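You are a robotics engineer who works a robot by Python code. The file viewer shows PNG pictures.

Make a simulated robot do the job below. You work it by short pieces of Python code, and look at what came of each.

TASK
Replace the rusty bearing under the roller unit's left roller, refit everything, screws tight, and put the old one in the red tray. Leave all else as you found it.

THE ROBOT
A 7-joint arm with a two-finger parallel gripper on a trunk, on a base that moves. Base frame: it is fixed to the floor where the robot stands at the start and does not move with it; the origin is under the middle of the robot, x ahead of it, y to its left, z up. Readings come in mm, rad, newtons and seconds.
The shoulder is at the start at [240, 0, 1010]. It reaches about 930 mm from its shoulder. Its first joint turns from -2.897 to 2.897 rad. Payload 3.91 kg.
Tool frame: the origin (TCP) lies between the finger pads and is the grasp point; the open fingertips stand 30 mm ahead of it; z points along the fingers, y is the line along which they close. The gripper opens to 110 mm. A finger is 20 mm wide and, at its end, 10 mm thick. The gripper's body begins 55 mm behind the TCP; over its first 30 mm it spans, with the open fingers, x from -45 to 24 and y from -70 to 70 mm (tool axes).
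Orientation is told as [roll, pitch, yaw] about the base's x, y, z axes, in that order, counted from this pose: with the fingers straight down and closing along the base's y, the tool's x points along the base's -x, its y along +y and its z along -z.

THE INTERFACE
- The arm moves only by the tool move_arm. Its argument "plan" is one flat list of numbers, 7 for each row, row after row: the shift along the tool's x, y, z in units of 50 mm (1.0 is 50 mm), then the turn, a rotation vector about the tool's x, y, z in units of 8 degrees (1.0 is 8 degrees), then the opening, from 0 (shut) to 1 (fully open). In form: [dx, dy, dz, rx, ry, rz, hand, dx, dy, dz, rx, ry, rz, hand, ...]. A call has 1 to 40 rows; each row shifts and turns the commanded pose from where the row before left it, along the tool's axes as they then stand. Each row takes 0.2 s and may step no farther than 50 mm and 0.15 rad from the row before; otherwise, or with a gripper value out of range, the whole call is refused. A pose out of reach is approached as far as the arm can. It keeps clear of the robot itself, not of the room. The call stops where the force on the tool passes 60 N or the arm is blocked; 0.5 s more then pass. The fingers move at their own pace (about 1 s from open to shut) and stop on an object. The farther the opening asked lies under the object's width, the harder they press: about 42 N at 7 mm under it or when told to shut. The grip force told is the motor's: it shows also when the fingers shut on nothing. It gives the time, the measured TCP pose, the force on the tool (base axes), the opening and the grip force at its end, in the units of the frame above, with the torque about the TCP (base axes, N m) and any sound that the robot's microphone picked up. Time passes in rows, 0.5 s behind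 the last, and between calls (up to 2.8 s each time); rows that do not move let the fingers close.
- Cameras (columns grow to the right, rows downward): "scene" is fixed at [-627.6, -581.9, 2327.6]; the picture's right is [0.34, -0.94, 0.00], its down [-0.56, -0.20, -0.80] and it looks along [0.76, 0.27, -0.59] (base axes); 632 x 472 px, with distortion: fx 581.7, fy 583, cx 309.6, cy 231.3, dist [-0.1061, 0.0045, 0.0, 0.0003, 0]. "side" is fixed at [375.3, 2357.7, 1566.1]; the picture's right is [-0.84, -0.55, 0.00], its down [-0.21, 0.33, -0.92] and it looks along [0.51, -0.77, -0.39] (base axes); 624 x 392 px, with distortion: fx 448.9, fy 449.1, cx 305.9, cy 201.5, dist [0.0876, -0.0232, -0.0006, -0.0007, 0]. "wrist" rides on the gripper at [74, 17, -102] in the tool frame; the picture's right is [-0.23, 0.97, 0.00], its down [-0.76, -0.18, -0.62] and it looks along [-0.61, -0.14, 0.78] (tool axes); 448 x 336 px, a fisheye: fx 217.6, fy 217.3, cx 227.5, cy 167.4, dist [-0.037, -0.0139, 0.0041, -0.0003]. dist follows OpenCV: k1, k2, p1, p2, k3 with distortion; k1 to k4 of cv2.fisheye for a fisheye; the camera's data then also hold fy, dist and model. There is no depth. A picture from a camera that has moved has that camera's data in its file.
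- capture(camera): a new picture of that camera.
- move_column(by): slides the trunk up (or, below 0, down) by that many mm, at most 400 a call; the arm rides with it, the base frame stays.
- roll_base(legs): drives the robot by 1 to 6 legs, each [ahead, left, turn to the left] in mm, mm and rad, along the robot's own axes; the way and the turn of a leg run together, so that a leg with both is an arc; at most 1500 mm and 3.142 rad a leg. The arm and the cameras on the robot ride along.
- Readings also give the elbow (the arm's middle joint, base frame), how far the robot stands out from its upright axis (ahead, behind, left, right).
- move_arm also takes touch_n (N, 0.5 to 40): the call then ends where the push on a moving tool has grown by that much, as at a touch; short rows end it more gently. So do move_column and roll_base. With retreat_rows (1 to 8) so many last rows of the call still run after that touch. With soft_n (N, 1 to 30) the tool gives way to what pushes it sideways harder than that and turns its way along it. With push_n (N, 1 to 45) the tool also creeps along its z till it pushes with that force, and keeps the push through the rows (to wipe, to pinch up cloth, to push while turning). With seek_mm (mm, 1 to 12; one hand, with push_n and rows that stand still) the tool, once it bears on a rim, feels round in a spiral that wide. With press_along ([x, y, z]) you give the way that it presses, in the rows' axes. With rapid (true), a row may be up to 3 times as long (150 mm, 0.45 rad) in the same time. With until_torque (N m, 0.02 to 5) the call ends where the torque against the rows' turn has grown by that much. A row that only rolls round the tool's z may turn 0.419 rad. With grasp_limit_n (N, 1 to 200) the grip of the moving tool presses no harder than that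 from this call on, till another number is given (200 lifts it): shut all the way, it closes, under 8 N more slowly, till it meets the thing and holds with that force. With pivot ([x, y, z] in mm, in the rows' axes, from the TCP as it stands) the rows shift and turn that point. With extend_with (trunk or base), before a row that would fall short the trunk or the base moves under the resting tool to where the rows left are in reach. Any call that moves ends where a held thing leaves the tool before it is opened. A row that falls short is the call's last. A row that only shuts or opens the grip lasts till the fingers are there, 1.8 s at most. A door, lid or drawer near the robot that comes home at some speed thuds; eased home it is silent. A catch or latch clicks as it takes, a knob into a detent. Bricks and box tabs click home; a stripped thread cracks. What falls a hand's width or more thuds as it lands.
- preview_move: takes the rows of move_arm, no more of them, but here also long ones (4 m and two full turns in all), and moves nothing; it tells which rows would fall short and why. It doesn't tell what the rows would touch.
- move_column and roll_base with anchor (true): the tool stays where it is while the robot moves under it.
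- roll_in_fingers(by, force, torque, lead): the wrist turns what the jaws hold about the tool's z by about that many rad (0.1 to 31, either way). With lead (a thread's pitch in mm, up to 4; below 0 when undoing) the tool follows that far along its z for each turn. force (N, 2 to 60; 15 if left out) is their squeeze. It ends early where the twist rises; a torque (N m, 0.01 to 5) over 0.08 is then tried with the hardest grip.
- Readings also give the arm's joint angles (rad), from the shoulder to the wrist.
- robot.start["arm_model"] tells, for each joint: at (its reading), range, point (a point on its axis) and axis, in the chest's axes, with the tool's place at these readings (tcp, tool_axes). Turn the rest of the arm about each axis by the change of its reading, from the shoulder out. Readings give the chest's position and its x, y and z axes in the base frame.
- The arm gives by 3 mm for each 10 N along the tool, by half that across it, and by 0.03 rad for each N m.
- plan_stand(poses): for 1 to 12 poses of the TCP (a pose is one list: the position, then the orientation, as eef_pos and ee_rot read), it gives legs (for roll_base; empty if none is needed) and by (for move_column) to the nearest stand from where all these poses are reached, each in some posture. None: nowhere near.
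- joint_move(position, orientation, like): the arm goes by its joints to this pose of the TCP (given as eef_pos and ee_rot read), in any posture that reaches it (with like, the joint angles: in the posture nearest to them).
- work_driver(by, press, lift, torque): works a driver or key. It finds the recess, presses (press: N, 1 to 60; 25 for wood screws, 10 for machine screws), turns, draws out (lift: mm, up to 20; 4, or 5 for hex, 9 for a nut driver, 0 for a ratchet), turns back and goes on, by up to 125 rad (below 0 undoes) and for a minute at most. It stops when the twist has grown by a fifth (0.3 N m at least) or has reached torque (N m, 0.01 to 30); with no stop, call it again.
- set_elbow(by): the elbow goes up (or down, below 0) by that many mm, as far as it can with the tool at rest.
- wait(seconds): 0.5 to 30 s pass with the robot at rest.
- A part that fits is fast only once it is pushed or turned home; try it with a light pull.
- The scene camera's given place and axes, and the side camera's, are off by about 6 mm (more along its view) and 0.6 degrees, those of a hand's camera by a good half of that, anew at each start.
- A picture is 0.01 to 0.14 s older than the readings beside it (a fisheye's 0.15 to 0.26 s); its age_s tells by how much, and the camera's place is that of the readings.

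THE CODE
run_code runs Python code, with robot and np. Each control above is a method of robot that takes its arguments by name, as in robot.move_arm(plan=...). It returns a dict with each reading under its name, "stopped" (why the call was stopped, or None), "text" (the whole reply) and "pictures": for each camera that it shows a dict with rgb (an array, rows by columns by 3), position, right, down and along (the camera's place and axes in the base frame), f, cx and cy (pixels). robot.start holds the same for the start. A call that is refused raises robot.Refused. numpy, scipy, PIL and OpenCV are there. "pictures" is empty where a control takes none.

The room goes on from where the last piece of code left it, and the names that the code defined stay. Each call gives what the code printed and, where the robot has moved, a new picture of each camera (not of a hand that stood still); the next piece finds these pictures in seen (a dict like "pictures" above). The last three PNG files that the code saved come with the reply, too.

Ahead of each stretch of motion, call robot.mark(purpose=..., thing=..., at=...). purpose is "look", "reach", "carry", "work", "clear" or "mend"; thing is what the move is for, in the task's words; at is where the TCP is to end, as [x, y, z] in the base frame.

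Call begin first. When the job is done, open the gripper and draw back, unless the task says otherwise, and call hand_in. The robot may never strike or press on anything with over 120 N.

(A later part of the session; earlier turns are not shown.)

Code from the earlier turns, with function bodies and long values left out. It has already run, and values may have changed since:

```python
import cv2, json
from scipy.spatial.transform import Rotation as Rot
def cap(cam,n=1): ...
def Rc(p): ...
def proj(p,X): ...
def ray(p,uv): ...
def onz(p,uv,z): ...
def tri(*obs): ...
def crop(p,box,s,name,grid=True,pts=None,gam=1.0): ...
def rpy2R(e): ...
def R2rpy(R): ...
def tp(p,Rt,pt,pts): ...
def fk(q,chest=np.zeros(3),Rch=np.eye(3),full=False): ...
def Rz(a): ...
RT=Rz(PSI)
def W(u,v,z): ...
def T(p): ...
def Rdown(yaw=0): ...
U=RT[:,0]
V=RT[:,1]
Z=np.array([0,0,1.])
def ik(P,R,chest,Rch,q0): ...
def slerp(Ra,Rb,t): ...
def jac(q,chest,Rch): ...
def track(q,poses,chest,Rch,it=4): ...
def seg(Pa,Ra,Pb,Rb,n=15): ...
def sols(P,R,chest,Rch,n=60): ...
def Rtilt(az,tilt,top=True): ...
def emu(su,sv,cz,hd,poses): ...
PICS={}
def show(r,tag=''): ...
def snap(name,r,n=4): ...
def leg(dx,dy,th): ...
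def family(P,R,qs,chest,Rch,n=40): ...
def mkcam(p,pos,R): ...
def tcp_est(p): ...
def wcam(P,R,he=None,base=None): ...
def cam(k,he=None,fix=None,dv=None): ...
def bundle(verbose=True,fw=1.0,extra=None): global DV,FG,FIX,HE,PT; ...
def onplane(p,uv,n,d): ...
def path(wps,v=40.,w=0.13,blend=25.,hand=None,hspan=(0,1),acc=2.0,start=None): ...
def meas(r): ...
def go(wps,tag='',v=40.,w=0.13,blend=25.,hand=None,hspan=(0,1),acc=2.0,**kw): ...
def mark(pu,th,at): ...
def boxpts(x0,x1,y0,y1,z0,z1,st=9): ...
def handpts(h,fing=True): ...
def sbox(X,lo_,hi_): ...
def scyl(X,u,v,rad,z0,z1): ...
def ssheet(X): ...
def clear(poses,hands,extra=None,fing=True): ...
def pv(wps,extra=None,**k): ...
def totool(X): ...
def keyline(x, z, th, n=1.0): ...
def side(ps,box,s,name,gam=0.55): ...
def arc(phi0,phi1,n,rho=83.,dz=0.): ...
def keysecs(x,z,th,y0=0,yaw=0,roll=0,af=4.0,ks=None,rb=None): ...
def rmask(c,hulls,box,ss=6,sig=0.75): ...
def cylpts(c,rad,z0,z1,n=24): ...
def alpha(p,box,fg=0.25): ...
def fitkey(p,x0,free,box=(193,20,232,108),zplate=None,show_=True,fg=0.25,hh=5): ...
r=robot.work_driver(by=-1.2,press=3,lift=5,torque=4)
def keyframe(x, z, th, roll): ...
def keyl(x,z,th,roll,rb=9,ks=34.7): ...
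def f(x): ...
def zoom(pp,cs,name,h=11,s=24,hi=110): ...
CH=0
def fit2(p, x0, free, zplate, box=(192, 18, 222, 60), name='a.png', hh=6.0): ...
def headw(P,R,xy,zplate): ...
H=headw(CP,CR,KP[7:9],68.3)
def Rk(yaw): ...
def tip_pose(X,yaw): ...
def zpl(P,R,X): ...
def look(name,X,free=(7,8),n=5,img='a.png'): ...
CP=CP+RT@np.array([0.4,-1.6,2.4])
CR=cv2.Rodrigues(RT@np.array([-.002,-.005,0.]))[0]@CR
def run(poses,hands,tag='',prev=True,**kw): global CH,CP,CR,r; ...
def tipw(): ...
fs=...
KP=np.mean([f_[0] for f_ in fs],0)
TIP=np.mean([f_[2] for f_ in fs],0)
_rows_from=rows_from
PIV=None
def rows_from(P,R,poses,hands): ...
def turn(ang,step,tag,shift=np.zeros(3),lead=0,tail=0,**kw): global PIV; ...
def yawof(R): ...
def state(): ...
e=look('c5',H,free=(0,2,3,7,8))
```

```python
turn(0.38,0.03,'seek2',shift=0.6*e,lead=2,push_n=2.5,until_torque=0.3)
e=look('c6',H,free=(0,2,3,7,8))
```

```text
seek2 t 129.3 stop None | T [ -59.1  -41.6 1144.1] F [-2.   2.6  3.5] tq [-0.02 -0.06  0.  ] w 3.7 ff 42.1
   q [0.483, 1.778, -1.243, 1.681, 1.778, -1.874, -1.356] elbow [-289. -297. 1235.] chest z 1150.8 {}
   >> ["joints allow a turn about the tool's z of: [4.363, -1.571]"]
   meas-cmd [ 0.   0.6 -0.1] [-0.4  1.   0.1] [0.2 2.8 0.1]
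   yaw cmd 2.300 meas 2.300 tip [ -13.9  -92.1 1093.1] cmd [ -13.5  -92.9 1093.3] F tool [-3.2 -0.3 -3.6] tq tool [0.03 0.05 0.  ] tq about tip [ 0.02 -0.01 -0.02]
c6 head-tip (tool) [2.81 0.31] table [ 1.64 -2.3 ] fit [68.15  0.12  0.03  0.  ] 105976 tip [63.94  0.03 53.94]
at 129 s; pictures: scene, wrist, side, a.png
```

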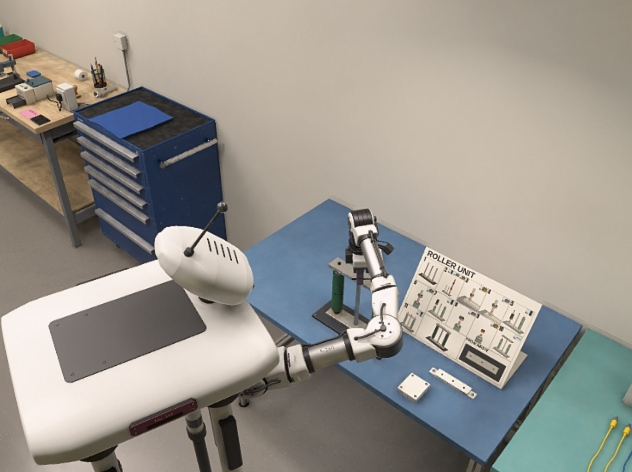

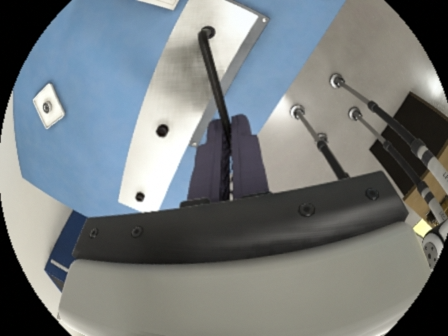

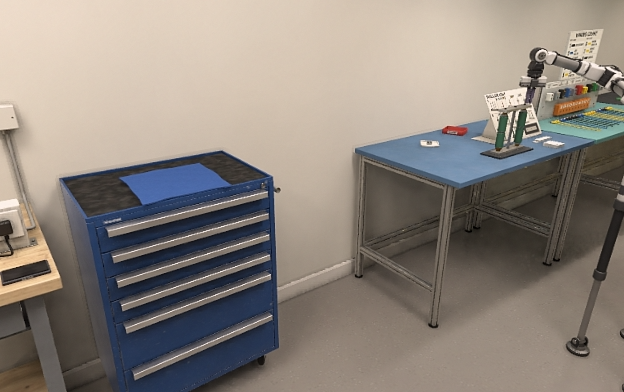

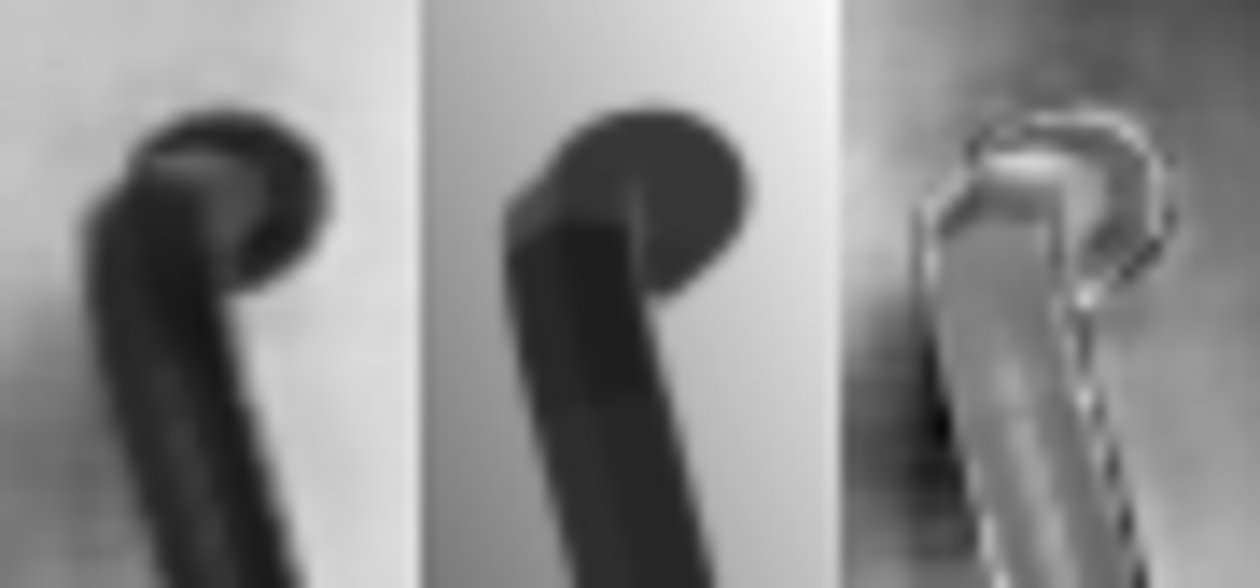

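```python
TIP=np.array([66.5,0.1,53.0])
turn(0.4,0.03,'seek3',shift=CR@np.array([-0.8,0,0]),lead=3,push_n=2.5,until_torque=0.3)
e=look('c7',H)
```

```text
seek3 t 133.2 stop None | T [ -76.5  -64.2 1145.3] F [-0.6  0.2  2.1] tq [-0.09 -0.14 -0.01] w 3.7 ff 41.9
   q [0.557, 1.719, -1.176, 1.765, 1.751, -1.904, -1.756] elbow [-303. -316. 1216.] chest z 1150.8 {}
   >> ["joints allow a turn about the tool's z of: [4.887, -1.222]"]
   meas-cmd [-0.4 -0.6  0.3] [-0.6 -0.7 -0.4] [ 2.  -7.6  5.5]
   yaw cmd 2.700 meas 2.705 tip [ -13.7  -93.1 1095.5] cmd [ -13.7  -92.9 1095.1] F tool [-0.5  0.1 -2.1] tq tool [-0.02  0.17  0.01] tq about tip [-0.04 -0.04 -0.  ]
c7 head-tip (tool) [1.08 0.13] table [ 0.92 -0.58] fit [67.81  0.06  0.02  0.  ] 51350 tip [65.73  0.02 54.14]
at 133 s; pictures: scene, wrist, side, a.png
```

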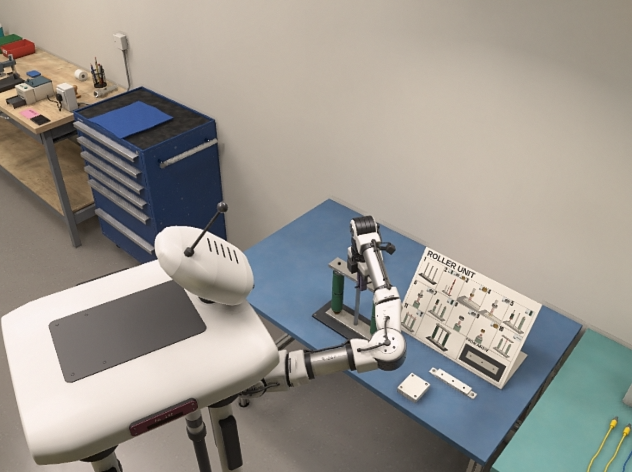

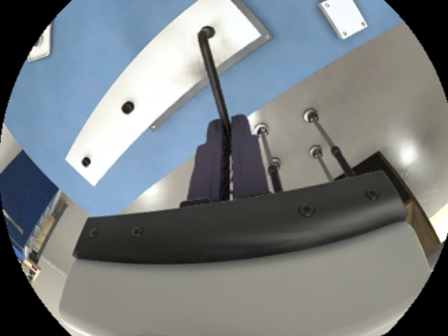

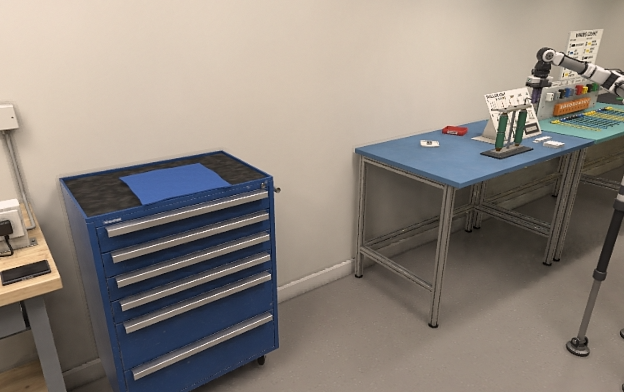

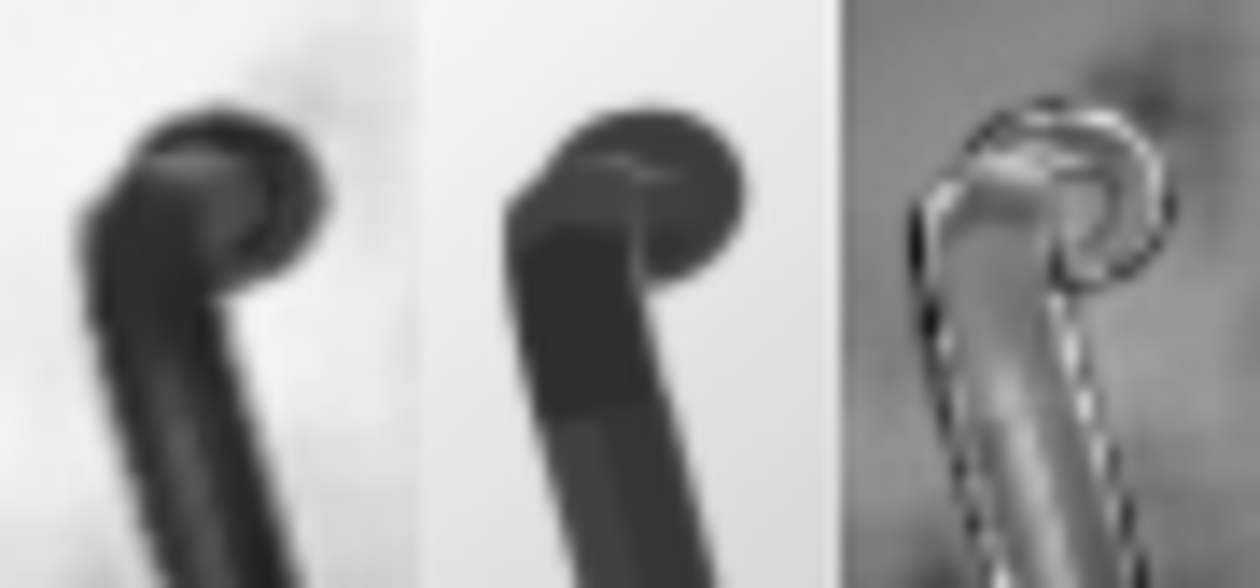

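```python
turn(-1.25,0.035,'back',push_n=4,until_torque=0.25)
e=look('c8',H)
```

```text
back t 142.8 stop stopped in row 36: the torque grew by the amount asked; the commanded pose is now the measured one | T [  -6.7  -23.  1141.4] F [ 0.1 -0.1  0.2] tq [0.06 0.   0.13] w 3.7 ff 41.7
   q [0.328, 1.772, -1.286, 1.436, 1.717, -1.904, -0.62] elbow [-259. -251. 1232.] chest z 1150.7 {}
   >> ["joints allow a turn about the tool's z of: [3.665, -2.269]", 'stopped in row 36: the torque grew by the amount asked; the commanded pose is now the measured one']
   meas-cmd [-0.2  1.5  0.2] [-0.2  0.2 -0.2] [11.3  1.8 -1.8]
   yaw cmd 1.464 meas 1.462 tip [ -14.1  -91.6 1090.6] cmd [ -13.7  -93.  1091.4] F tool [ 0.  -0.1 -0.2] tq tool [-0.01 -0.06 -0.13] tq about tip [0.08 0.01 0.12]
c8 head-tip (tool) [ 1.7  -0.24] table [ 0.05 -1.72] fit [67.81  0.06  0.02  0.  ] 122102 tip [65.73  0.02 54.14]
at 143 s; pictures: scene, wrist, side, a.png
```

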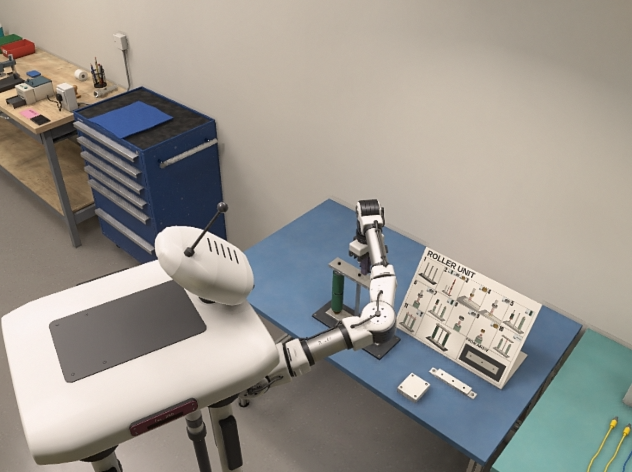

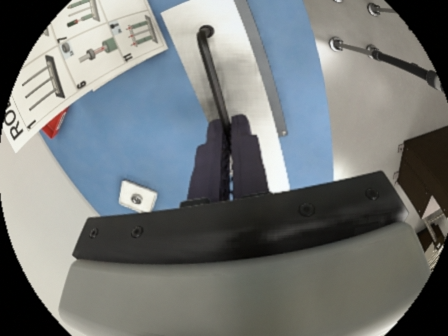

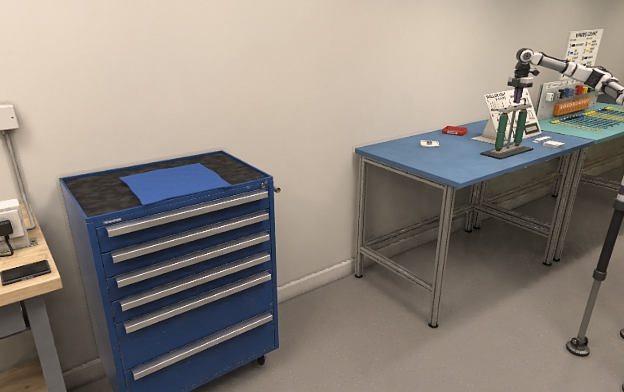

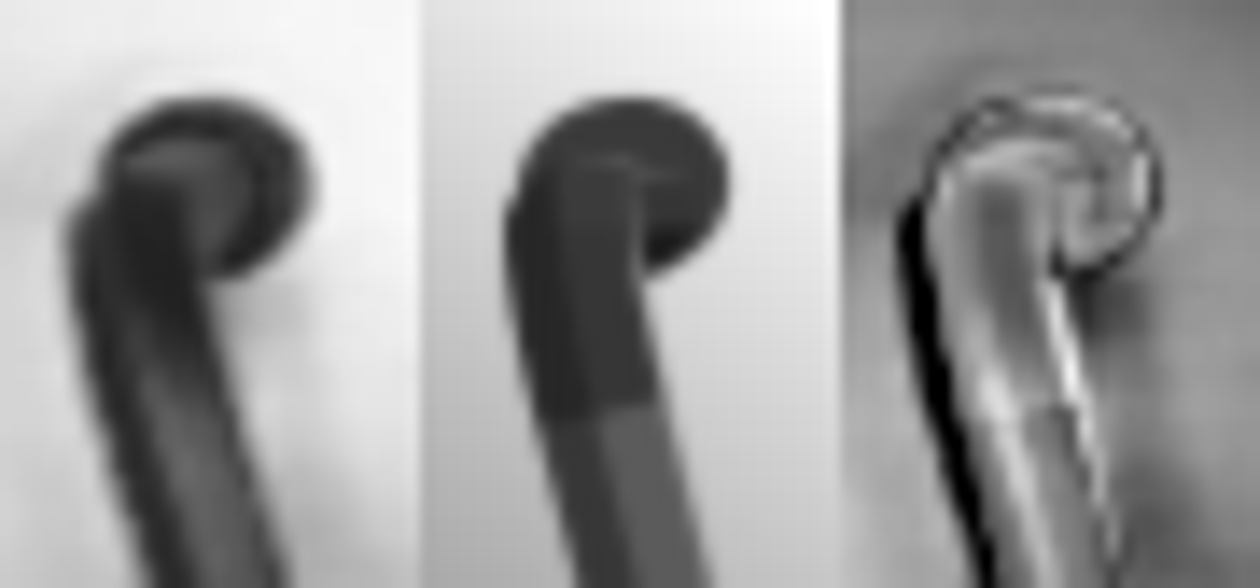

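```python
def rebase():
    global CP,CR
    P,R,P2=meas(r);CP=(P+P2)/2;CR=R
rebase()
TIP=np.array([67.4,-0.1,51.0])
turn(0.25,0.025,'undo1',push_n=2.5,until_torque=0.6)
e=look('c9',H,free=(0,2,3,7,8))
```

```text
undo1 t 145.1 stop None | T [ -21.9  -24.6 1140. ] F [0.6 2.1 3.3] tq [ 0.06 -0.04 -0.15] w 3.7 ff 41.7
   q [0.358, 1.751, -1.253, 1.513, 1.712, -1.918, -0.813] elbow [-264. -264. 1226.] chest z 1150.8 {}
   >> ["joints allow a turn about the tool's z of: [3.84, -2.094]"]
   meas-cmd [ 2.1 -0.6 -0.6] [1.4 0.  0.6] [ 0.  0. -9.]
   yaw cmd 1.712 meas 1.703 tip [ -12.9  -92.8 1092. ] cmd [ -14.   -92.5 1092. ] F tool [-1.8 -0.9 -3.4] tq tool [ 0.04 -0.05  0.15] tq about tip [ 0.19  0.02 -0.21]
c9 head-tip (tool) [1.   0.34] table [-0.19 -1.03] fit [68.37  0.06 -0.03  0.  ] 47486 tip [66.47 -0.03 54.15]
at 145 s; pictures: scene, wrist, side, a.png
```

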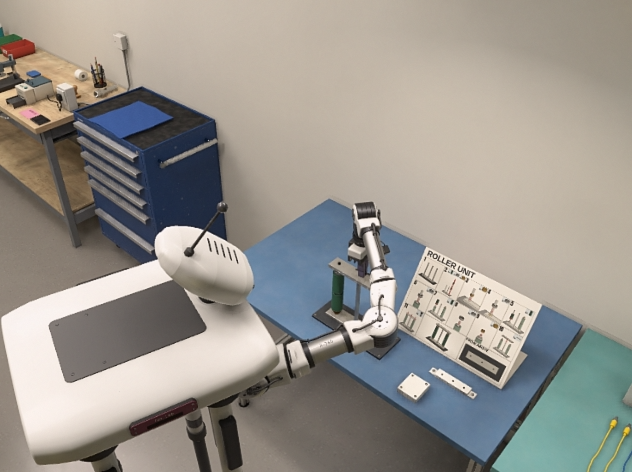

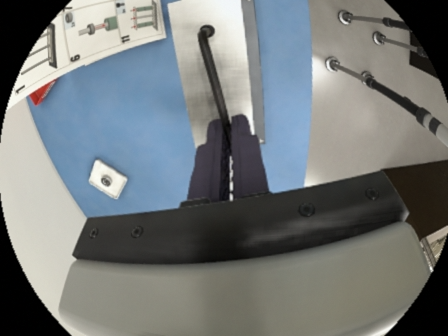

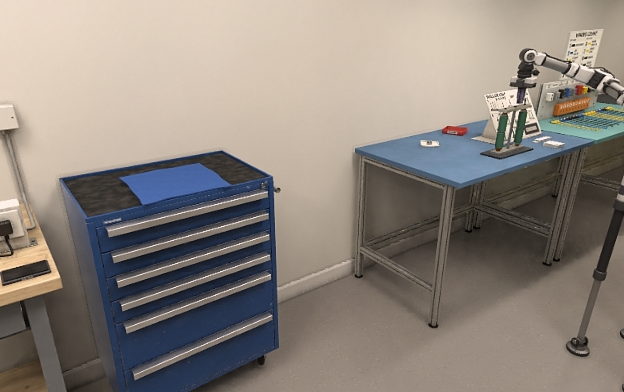

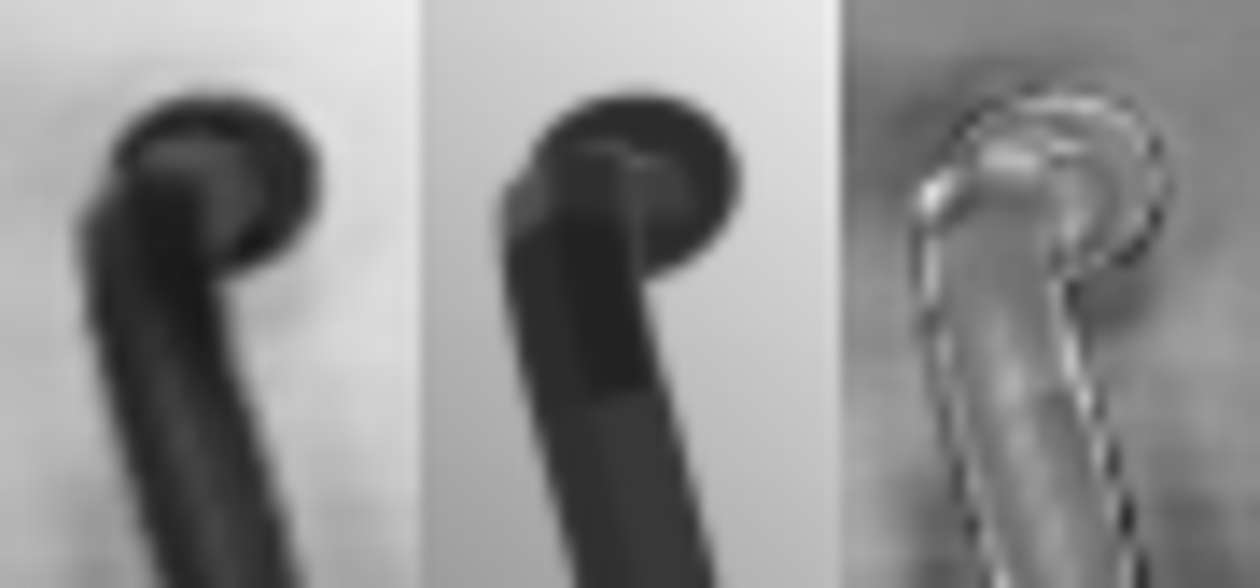

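```python
for i in range(3):
    turn(0.04,0.02,'undo%d'%(i+2),until_torque=1.5)
    if r['stopped']: rebase();break
e=look('c10',H,free=(0,2,3,7,8))
```

```text
undo2 t 145.9 stop None | T [ -25.8  -24.2 1140.1] F [1.6 0.8 3.6] tq [ 0.04 -0.07 -0.04] w 3.7 ff 41.9
   q [0.382, 1.794, -1.297, 1.534, 1.761, -1.869, -0.859] elbow [-267. -267. 1240.] chest z 1151.0 {}
   >> ["joints allow a turn about the tool's z of: [4.014, -2.094]"]
   meas-cmd [ 0.9  0.3 -0.5] [ 0.1  0.1 -0.3] [-3.6 -2.7 -2.9]
   yaw cmd 1.752 meas 1.749 tip [ -13.6  -92.5 1091.9] cmd [ -14.   -92.5 1092. ] F tool [-0.3 -1.8 -3.6] tq tool [ 0.07 -0.03  0.04] tq about tip [ 0.25  0.05 -0.16]
undo3 t 146.6 stop None | T [ -29.2  -26.1 1140.9] F [3.  1.1 3.9] tq [-0.03 -0.12  0.05] w 3.7 ff 42.5
   q [0.401, 1.841, -1.34, 1.546, 1.808, -1.824, -0.901] elbow [-278. -269. 1256.] chest z 1150.7 {}
   >> ["joints allow a turn about the tool's z of: [4.014, -2.094]"]
   meas-cmd [ 0.1 -1.1  0.3] [-0.  -0.1  0.1] [-5.9 -1.3 -4. ]
   yaw cmd 1.792 meas 1.788 tip [ -14.2  -93.4 1092.6] cmd [ -14.   -92.5 1092. ] F tool [-0.2 -3.2 -3.9] tq tool [ 0.11  0.05 -0.05] tq about tip [ 0.18  0.09 -0.17]
undo4 t 147.4 stop None | T [ -31.8  -27.1 1141.4] F [2.4 1.5 2.5] tq [-0.04 -0.07  0.  ] w 3.7 ff 42.3
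   q [0.41, 1.836, -1.332, 1.56, 1.806, -1.824, -0.935] elbow [-278. -271. 1254.] chest z 1150.7 {}
   >> ["joints allow a turn about the tool's z of: [4.014, -2.094]"]
   meas-cmd [ 0.2 -1.5  0.8] [ 0.1 -0.7 -0. ] [-4.6 -2.2 -4. ]
   yaw cmd 1.832 meas 1.828 tip [ -14.   -93.8 1092.8] cmd [ -14.   -92.5 1092. ] F tool [-0.7 -2.7 -2.5] tq tool [0.06 0.05 0.  ] tq about tip [ 0.06  0.09 -0.19]
c10 head-tip (tool) [ 1.02 -0.09] table [ 0.35 -0.97] fit [68.44  0.06 -0.32  0.  ] 50786 tip [66.52 -0.32 54.15]
at 147 s; pictures: scene, wrist, side, a.png
```

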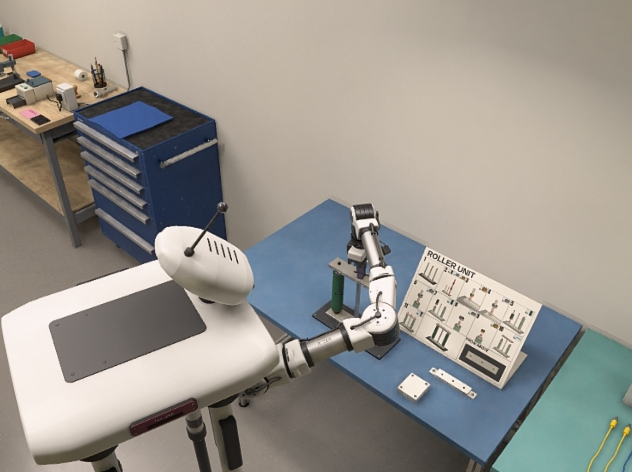

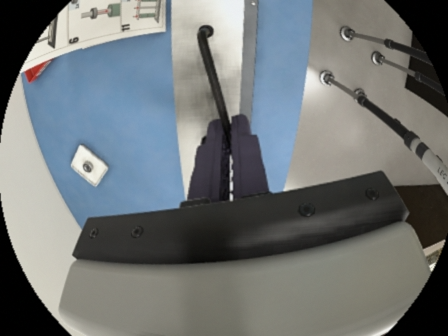

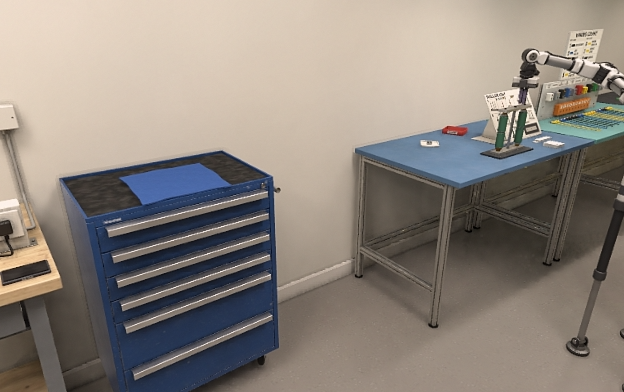

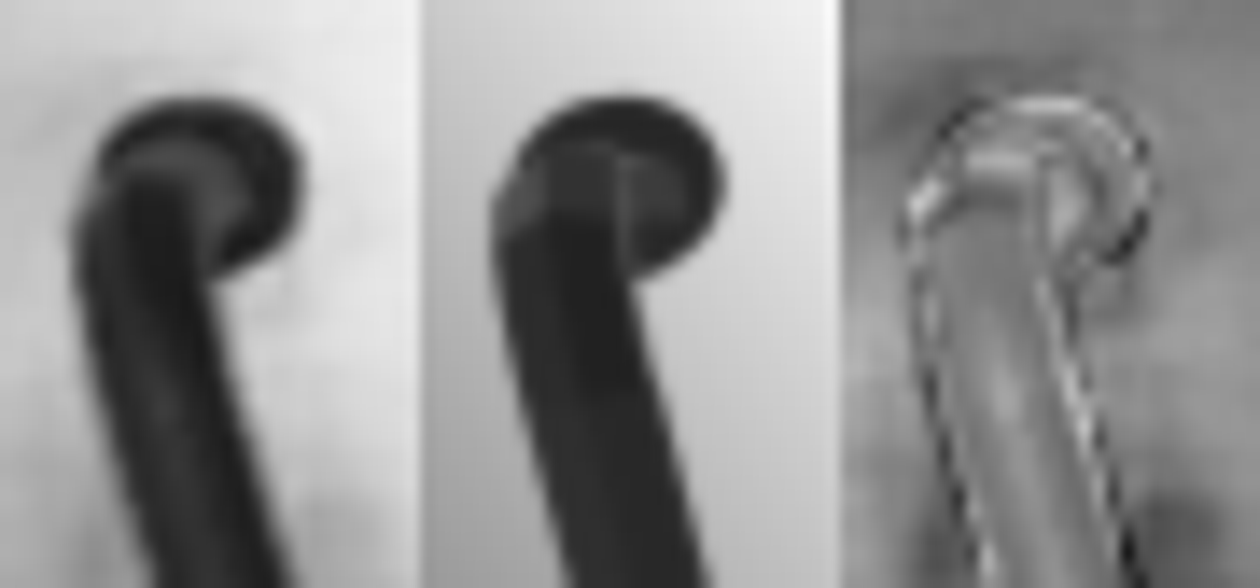

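```python
for i in range(3):
    turn(0.3,0.06,'undo%d'%(i+5),until_torque=1.0)
    if r['stopped']: rebase();break
e=look('c11',H,free=(0,2,3,7,8))
```

```text
undo5 t 148.6 stop None | T [ -50.2  -34.5 1140.2] F [-1.7  1.6  2. ] tq [-0.08  0.   -0.04] w 3.7 ff 41.8
   q [0.475, 1.862, -1.34, 1.646, 1.848, -1.782, -1.21] elbow [-293. -288. 1264.] chest z 1152.1 {}
   >> ["joints allow a turn about the tool's z of: [4.189, -1.745]"]
   meas-cmd [ 0.8 -0.5 -0.4] [-0.1 -1.6 -0.5] [-3.1 -0.7 -7. ]
   yaw cmd 2.132 meas 2.125 tip [ -14.   -93.9 1091.8] cmd [ -14.   -92.5 1092. ] F tool [-2.2  0.6 -2.1] tq tool [-0.04  0.06  0.04] tq about tip [-0.03 -0.01  0.  ]
undo6 t 150.0 stop None | T [ -65.2  -47.8 1140.5] F [0.6 1.5 2.6] tq [-0.1  -0.13  0.1 ] w 3.7 ff 42.6
   q [0.534, 1.838, -1.293, 1.712, 1.841, -1.799, -1.497] elbow [-304. -304. 1254.] chest z 1148.7 {}
   >> ["joints allow a turn about the tool's z of: [4.538, -1.396]"]
   meas-cmd [ 1.5 -0.3 -0.1] [ 0.6 -1.7 -0.9] [-2.1 -0.9 -3. ]
   yaw cmd 2.432 meas 2.429 tip [ -13.1  -93.7 1091.7] cmd [ -14.   -92.5 1092. ] F tool [-0.5 -1.5 -2.6] tq tool [ 0.01  0.16 -0.1 ] tq about tip [-0.06  0.04 -0.01]
undo7 t 151.5 stop None | T [ -76.6  -65.6 1140.4] F [-2.2  0.4 -1.1] tq [ 0.04  0.12 -0.05] w 3.7 ff 41.9
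   q [0.599, 1.854, -1.297, 1.752, 1.873, -1.777, -1.822] elbow [-318. -317. 1263.] chest z 1150.7 {}
   >> ["joints allow a turn about the tool's z of: [4.887, -1.222]"]
   meas-cmd [ 0.9 -0.5 -0.2] [ 0.7 -1.2  0.2] [-8.   6.7  0.7]
   yaw cmd 2.732 meas 2.733 tip [ -13.5  -93.7 1091.8] cmd [ -14.   -92.5 1092. ] F tool [-2.2  0.5  1. ] tq tool [-0.02 -0.13  0.05] tq about tip [-0.01 -0.05 -0.02]
c11 head-tip (tool) [1.24 0.22] table [ 1.05 -0.69] fit [68.26  0.05 -0.35  0.  ] 51814 tip [66.39 -0.35 54.15]
at 151 s; pictures: scene, wrist, side, a.png
```

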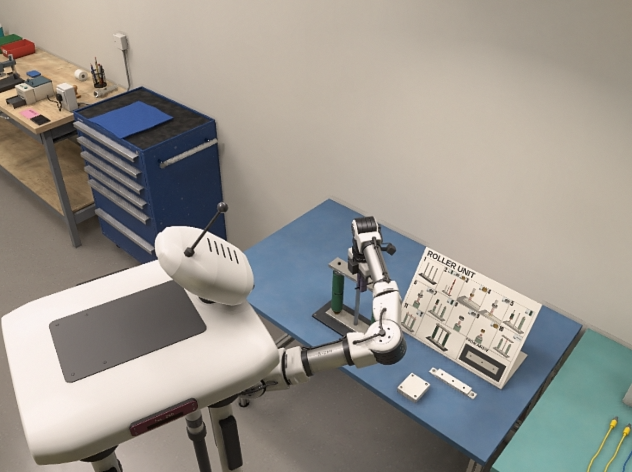

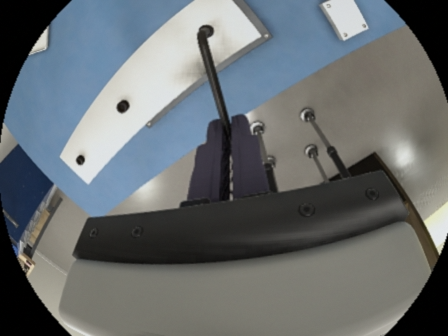

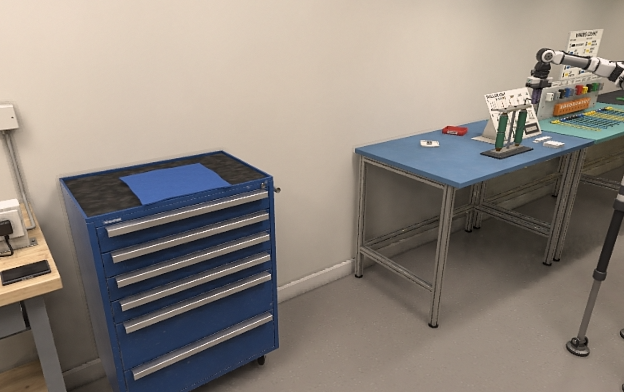

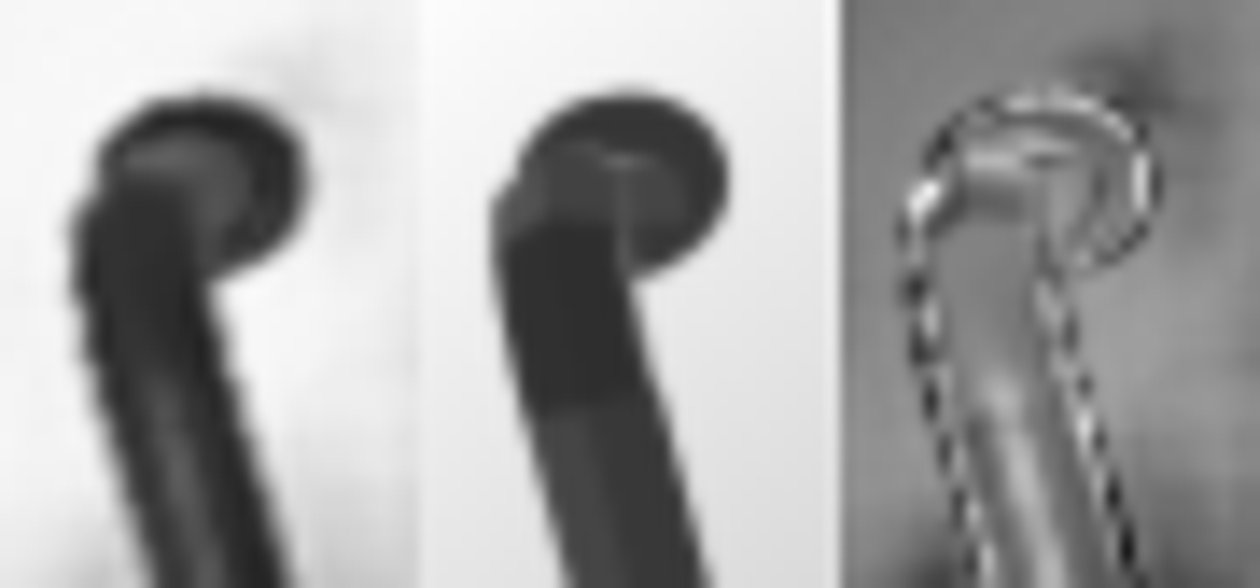

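```python
turn(0.16,0.05,'undo8',until_torque=0.6,tail=2)
```

```text
undo8 t 152.7 stop None | T [ -80.3  -76.4 1140.8] F [-1.7  1.3  0.9] tq [0.04 0.12 0.07] w 3.7 ff 41.8
   q [0.625, 1.822, -1.267, 1.768, 1.857, -1.796, -1.991] elbow [-327. -330. 1252.] chest z 1150.7 {}
   meanF [-3.53  1.61  1.16]
   >> ["joints allow a turn about the tool's z of: [5.061, -1.047]"]
   meas-cmd [ 0.8 -0.9  0.2] [ 0.5 -1.1  0.4] [-0.5  6.3  1.9]
   yaw cmd 2.892 meas 2.894 tip [ -13.6  -93.3 1091.9] cmd [ -14.   -92.5 1092. ] F tool [-3.8 -0.7 -1.3] tq tool [ 0.01 -0.13 -0.07] tq about tip [-0.02  0.03  0.02]
at 153 s; pictures: scene, wrist, side
```

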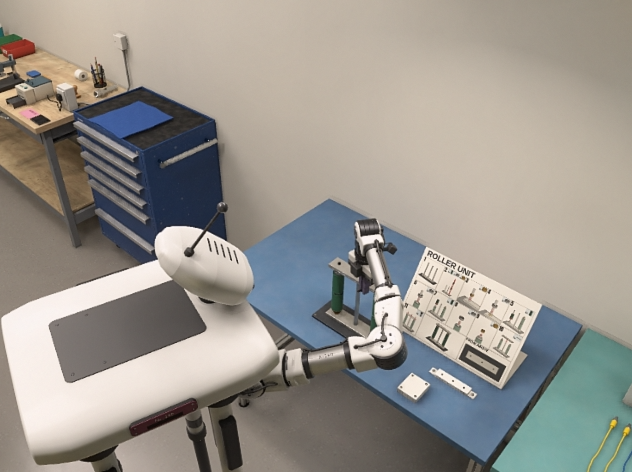

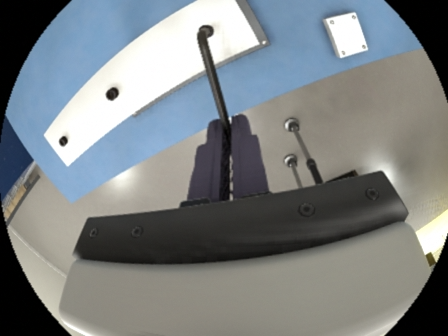

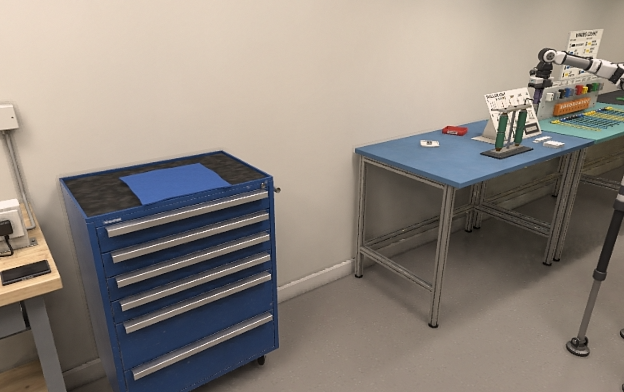

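```python
TIP=np.array([67.4,0.0,51.0])
SCR={'R':W(-13.6,-93.0,1095.8),'M':W(-12.9,-8.0,1095.8),'L':W(-12.2,77.0,1095.8)}
RK0=Rz(-yawof(CR))@CR; print((RK0.T@Z).round(3))
def tip_pose(X,yaw): R=Rz(yaw)@RK0;return (X-R@TIP,R)
def tipgo(wps,tag,**k):
    # path of the key's tip rather than of the TCP
    ps,hs=path([(x,Rz(y)@RK0) for x,y in wps],start=(tipw(),CR,0),**k)
    return run([(x-R@TIP,R) for x,R in ps],hs,tag)
y0=yawof(CR);X=tipw()+CR@np.array([-0.8,0,0])
mark('clear','right screw',CP+[0,0,12])
tipgo([(X+[0,0,1],y0),(X+[0,0,11],y0)],'out',v=3,blend=1,acc=1.5)
mark('reach','middle screw',tip_pose(SCR['M'],1.3)[0])
tipgo([(X+[0,0,16],y0-0.1),(SCR['M']+[0,0,12],1.4),(SCR['M']+[0,0,3],1.3)],'toM',v=20,blend=8,acc=3)
def look(name,X,free=(7,8),n=5,img='a.png'):
    p=snap(name,r,n);zp=zpl(CP,CR,X);x=KP.copy();x[7:9]=(CR.T@(np.array([X[0],X[1],1093.7])-CP))[:2]
    o=fit2(p,x,list(free),zp,name=img);ax=CR.T@np.array([0,0,-1.])
    hc=np.array([o[0][7],o[0][8],zp-3]);tipd=TIP-hc;e=-(tipd-ax*(tipd@ax))
    print(name,'head-tip (tool)',e[:2].round(2),'table',((CR@e)@RT)[:2].round(2),'key',o[0][[0,2,3]].round(3),o[1],'head',hc.round(2))
    return CR@e
KP[[0,2,3]]=(68.35,0.057,-0.25)
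e=look('m0',SCR['M'],free=(0,3,7,8))
```

```text
[ 0.04 -0.   -1.  ]
out t 154.1 stop None | T [ -81.1  -76.8 1149.9] F [-0.2 -0.1 -0.7] tq [0.01 0.   0.  ] w 3.7 ff 42.0
   q [0.623, 1.833, -1.251, 1.758, 1.866, -1.81, -1.99] elbow [-323. -324. 1253.] chest z 1150.6 {}
   >> ["joints allow a turn about the tool's z of: [5.061, -1.047]"]
   meas-cmd [ 0.7 -1.4 -1.6] [ 0.8 -1.6 -0.9] [-1.2  3.4 -4.1]
toM t 157.6 stop None | T [   5.8   58.7 1144. ] F [ 0.8  0.7 -0.1] tq [ 0.01 -0.04  0.03] w 3.7 ff 41.8
   q [0.155, 1.991, -1.571, 1.307, 1.963, -1.709, -0.44] elbow [-249. -187. 1298.] chest z 1150.5 {}
   >> ["joints allow a turn about the tool's z of: [3.491, -2.618]"]
   meas-cmd [ 0.3 -0.  -3.3] [ 0.4 -0.6 -2.8] [ 0.5  1.9 -1.1]
m0 head-tip (tool) [-0.65  0.05] table [0.13 0.64] key [68.13  0.06 -0.28] 64884 head [66.57  0.06 56.09]
at 158 s; pictures: scene, wrist, side, a.png
```

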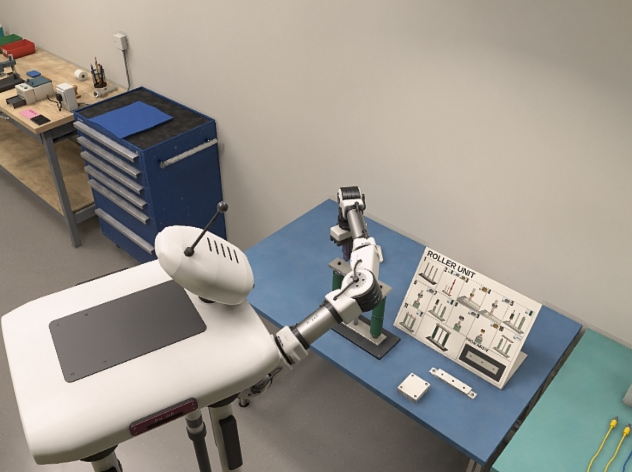

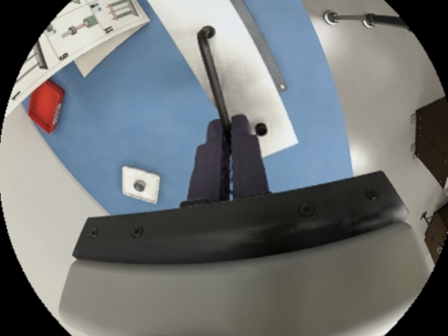

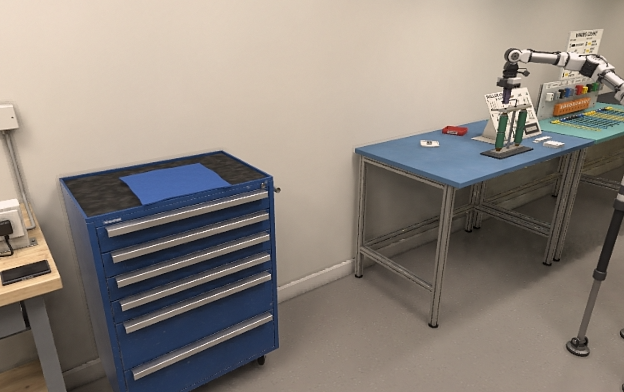

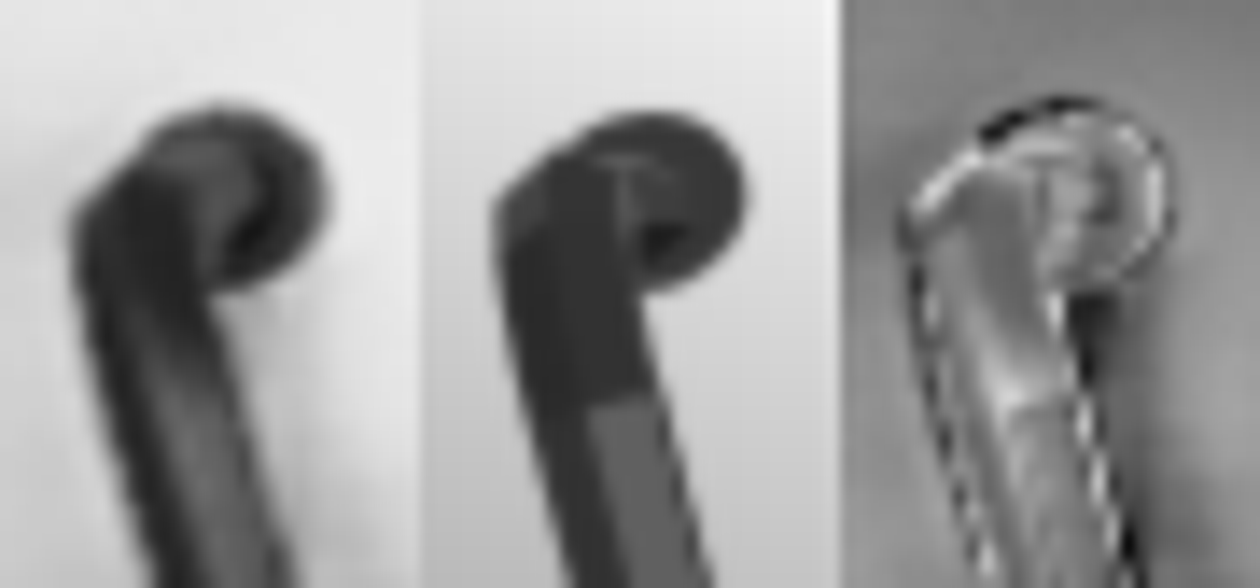

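```python
mark('work','middle screw',CP)
turn(1.12,0.034,'seekM',shift=0.7*e,lead=6,push_n=4,until_torque=0.13)
if r['stopped']: rebase()
e=look('m1',SCR['M'],free=(0,3,7,8))
```

```text
seekM t 165.8 stop None | T [ -67.    38.5 1138.8] F [-1.1  1.6  3.1] tq [-0.06 -0.15  0.04] w 3.7 ff 41.7
   q [0.347, 1.868, -1.339, 1.677, 1.85, -1.766, -1.346] elbow [-270. -251. 1265.] chest z 1150.5 {}
   >> ["joints allow a turn about the tool's z of: [4.363, -1.571]"]
   meas-cmd [-2.4  0.6  0.5] [-1.   1.4 -0.6] [-5.8 -9.6  0.1]
   yaw cmd 2.420 meas 2.420 tip [ -13.8   -7.  1090.4] cmd [ -12.6   -7.8 1089.8] F tool [-1.7 -0.5 -3.2] tq tool [ 0.06  0.15 -0.04] tq about tip [ 0.01 -0.04  0.  ]
m1 head-tip (tool) [ 0.79 -0.05] table [ 0.62 -0.49] key [68.46  0.06 -0.58] 98376 head [68.33 -0.05 47.05]
at 166 s; pictures: scene, wrist, side, a.png
```

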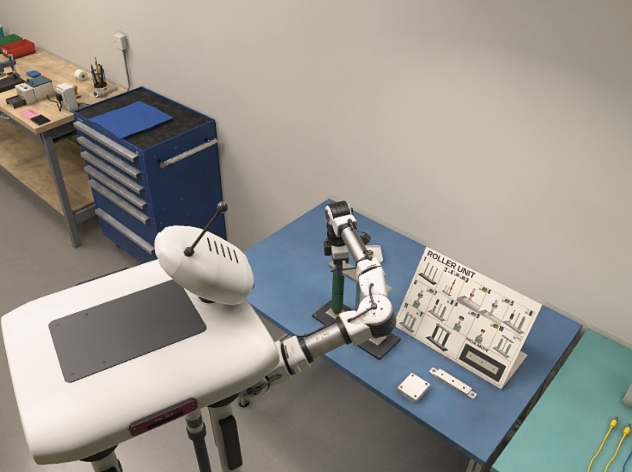

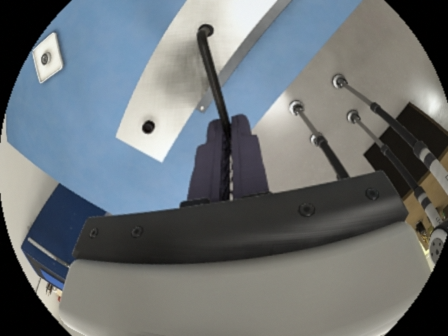

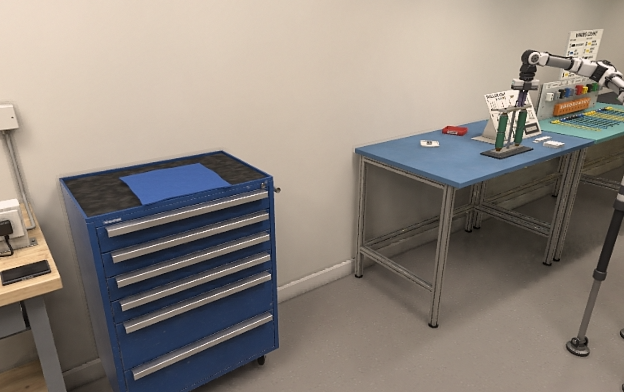

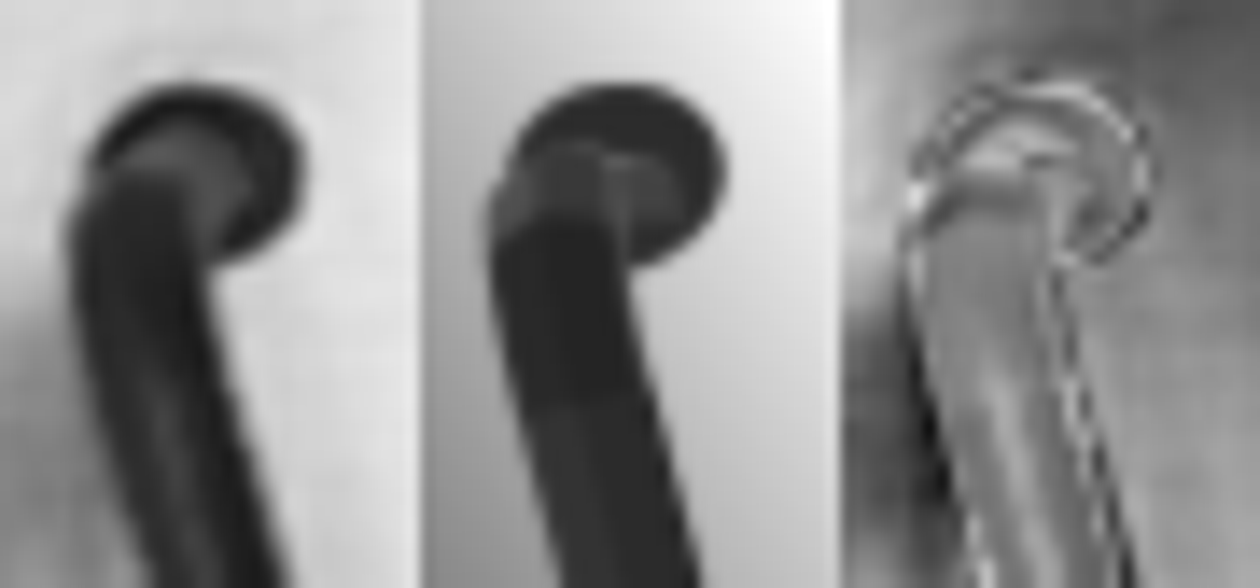

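```python
CP=CP+np.array([0,0,0.5]);TIP=np.array([68.2,-0.05,49.5])
for i in range(2):
    turn(0.14,0.05,'undoM%d'%i,tail=2)
e=look('m2',SCR['M'],free=(0,3,7,8))
```

```text
undoM0 t 166.8 stop None | T [ -72.6   31.  1138.5] F [-4.8  2.2  5.5] tq [-0.15 -0.12 -0.03] w 3.7 ff 41.9
   q [0.368, 1.847, -1.314, 1.698, 1.845, -1.785, -1.478] elbow [-272. -258. 1257.] chest z 1150.6 {}
   meanF [-3.33  1.7   4.37]
   >> ["joints allow a turn about the tool's z of: [4.538, -1.571]"]
   meas-cmd [-2.1  0.9 -0.3] [-0.5  2.  -0.5] [-5.8  0.2 -3.2]
   yaw cmd 2.560 meas 2.557 tip [ -13.4   -7.2 1091.6] cmd [ -12.    -8.2 1091.8] F tool [-3.5  0.4 -4.5] tq tool [-0.05  0.18  0.03] tq about tip [-0.06 -0.02 -0.  ]
undoM1 t 167.9 stop None | T [ -75.8   21.2 1138.8] F [-5.3  2.6  4.3] tq [-0.04 -0.03 -0.04] w 3.7 ff 42.2
   q [0.396, 1.836, -1.299, 1.724, 1.843, -1.791, -1.621] elbow [-272. -270. 1255.] chest z 1150.7 {}
   meanF [-4.21  2.42  4.1 ]
   >> ["joints allow a turn about the tool's z of: [4.712, -1.396]"]
   meas-cmd [-0.6 -0.4  0. ] [-0.5  1.4 -0.8] [-4.9  1.2 -1.2]
   yaw cmd 2.700 meas 2.699 tip [ -12.6   -8.  1091.4] cmd [ -12.    -8.2 1091.8] F tool [-4.7 -0.4 -4.3] tq tool [-0.03  0.04  0.04] tq about tip [-0.03  0.03 -0.07]
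m2 head-tip (tool) [ 0.27 -0.05] table [ 0.26 -0.07] key [68.68  0.06 -0.53] 51009 head [68.54 -0.1  47.54]
at 168 s; pictures: scene, wrist, side, a.png
```

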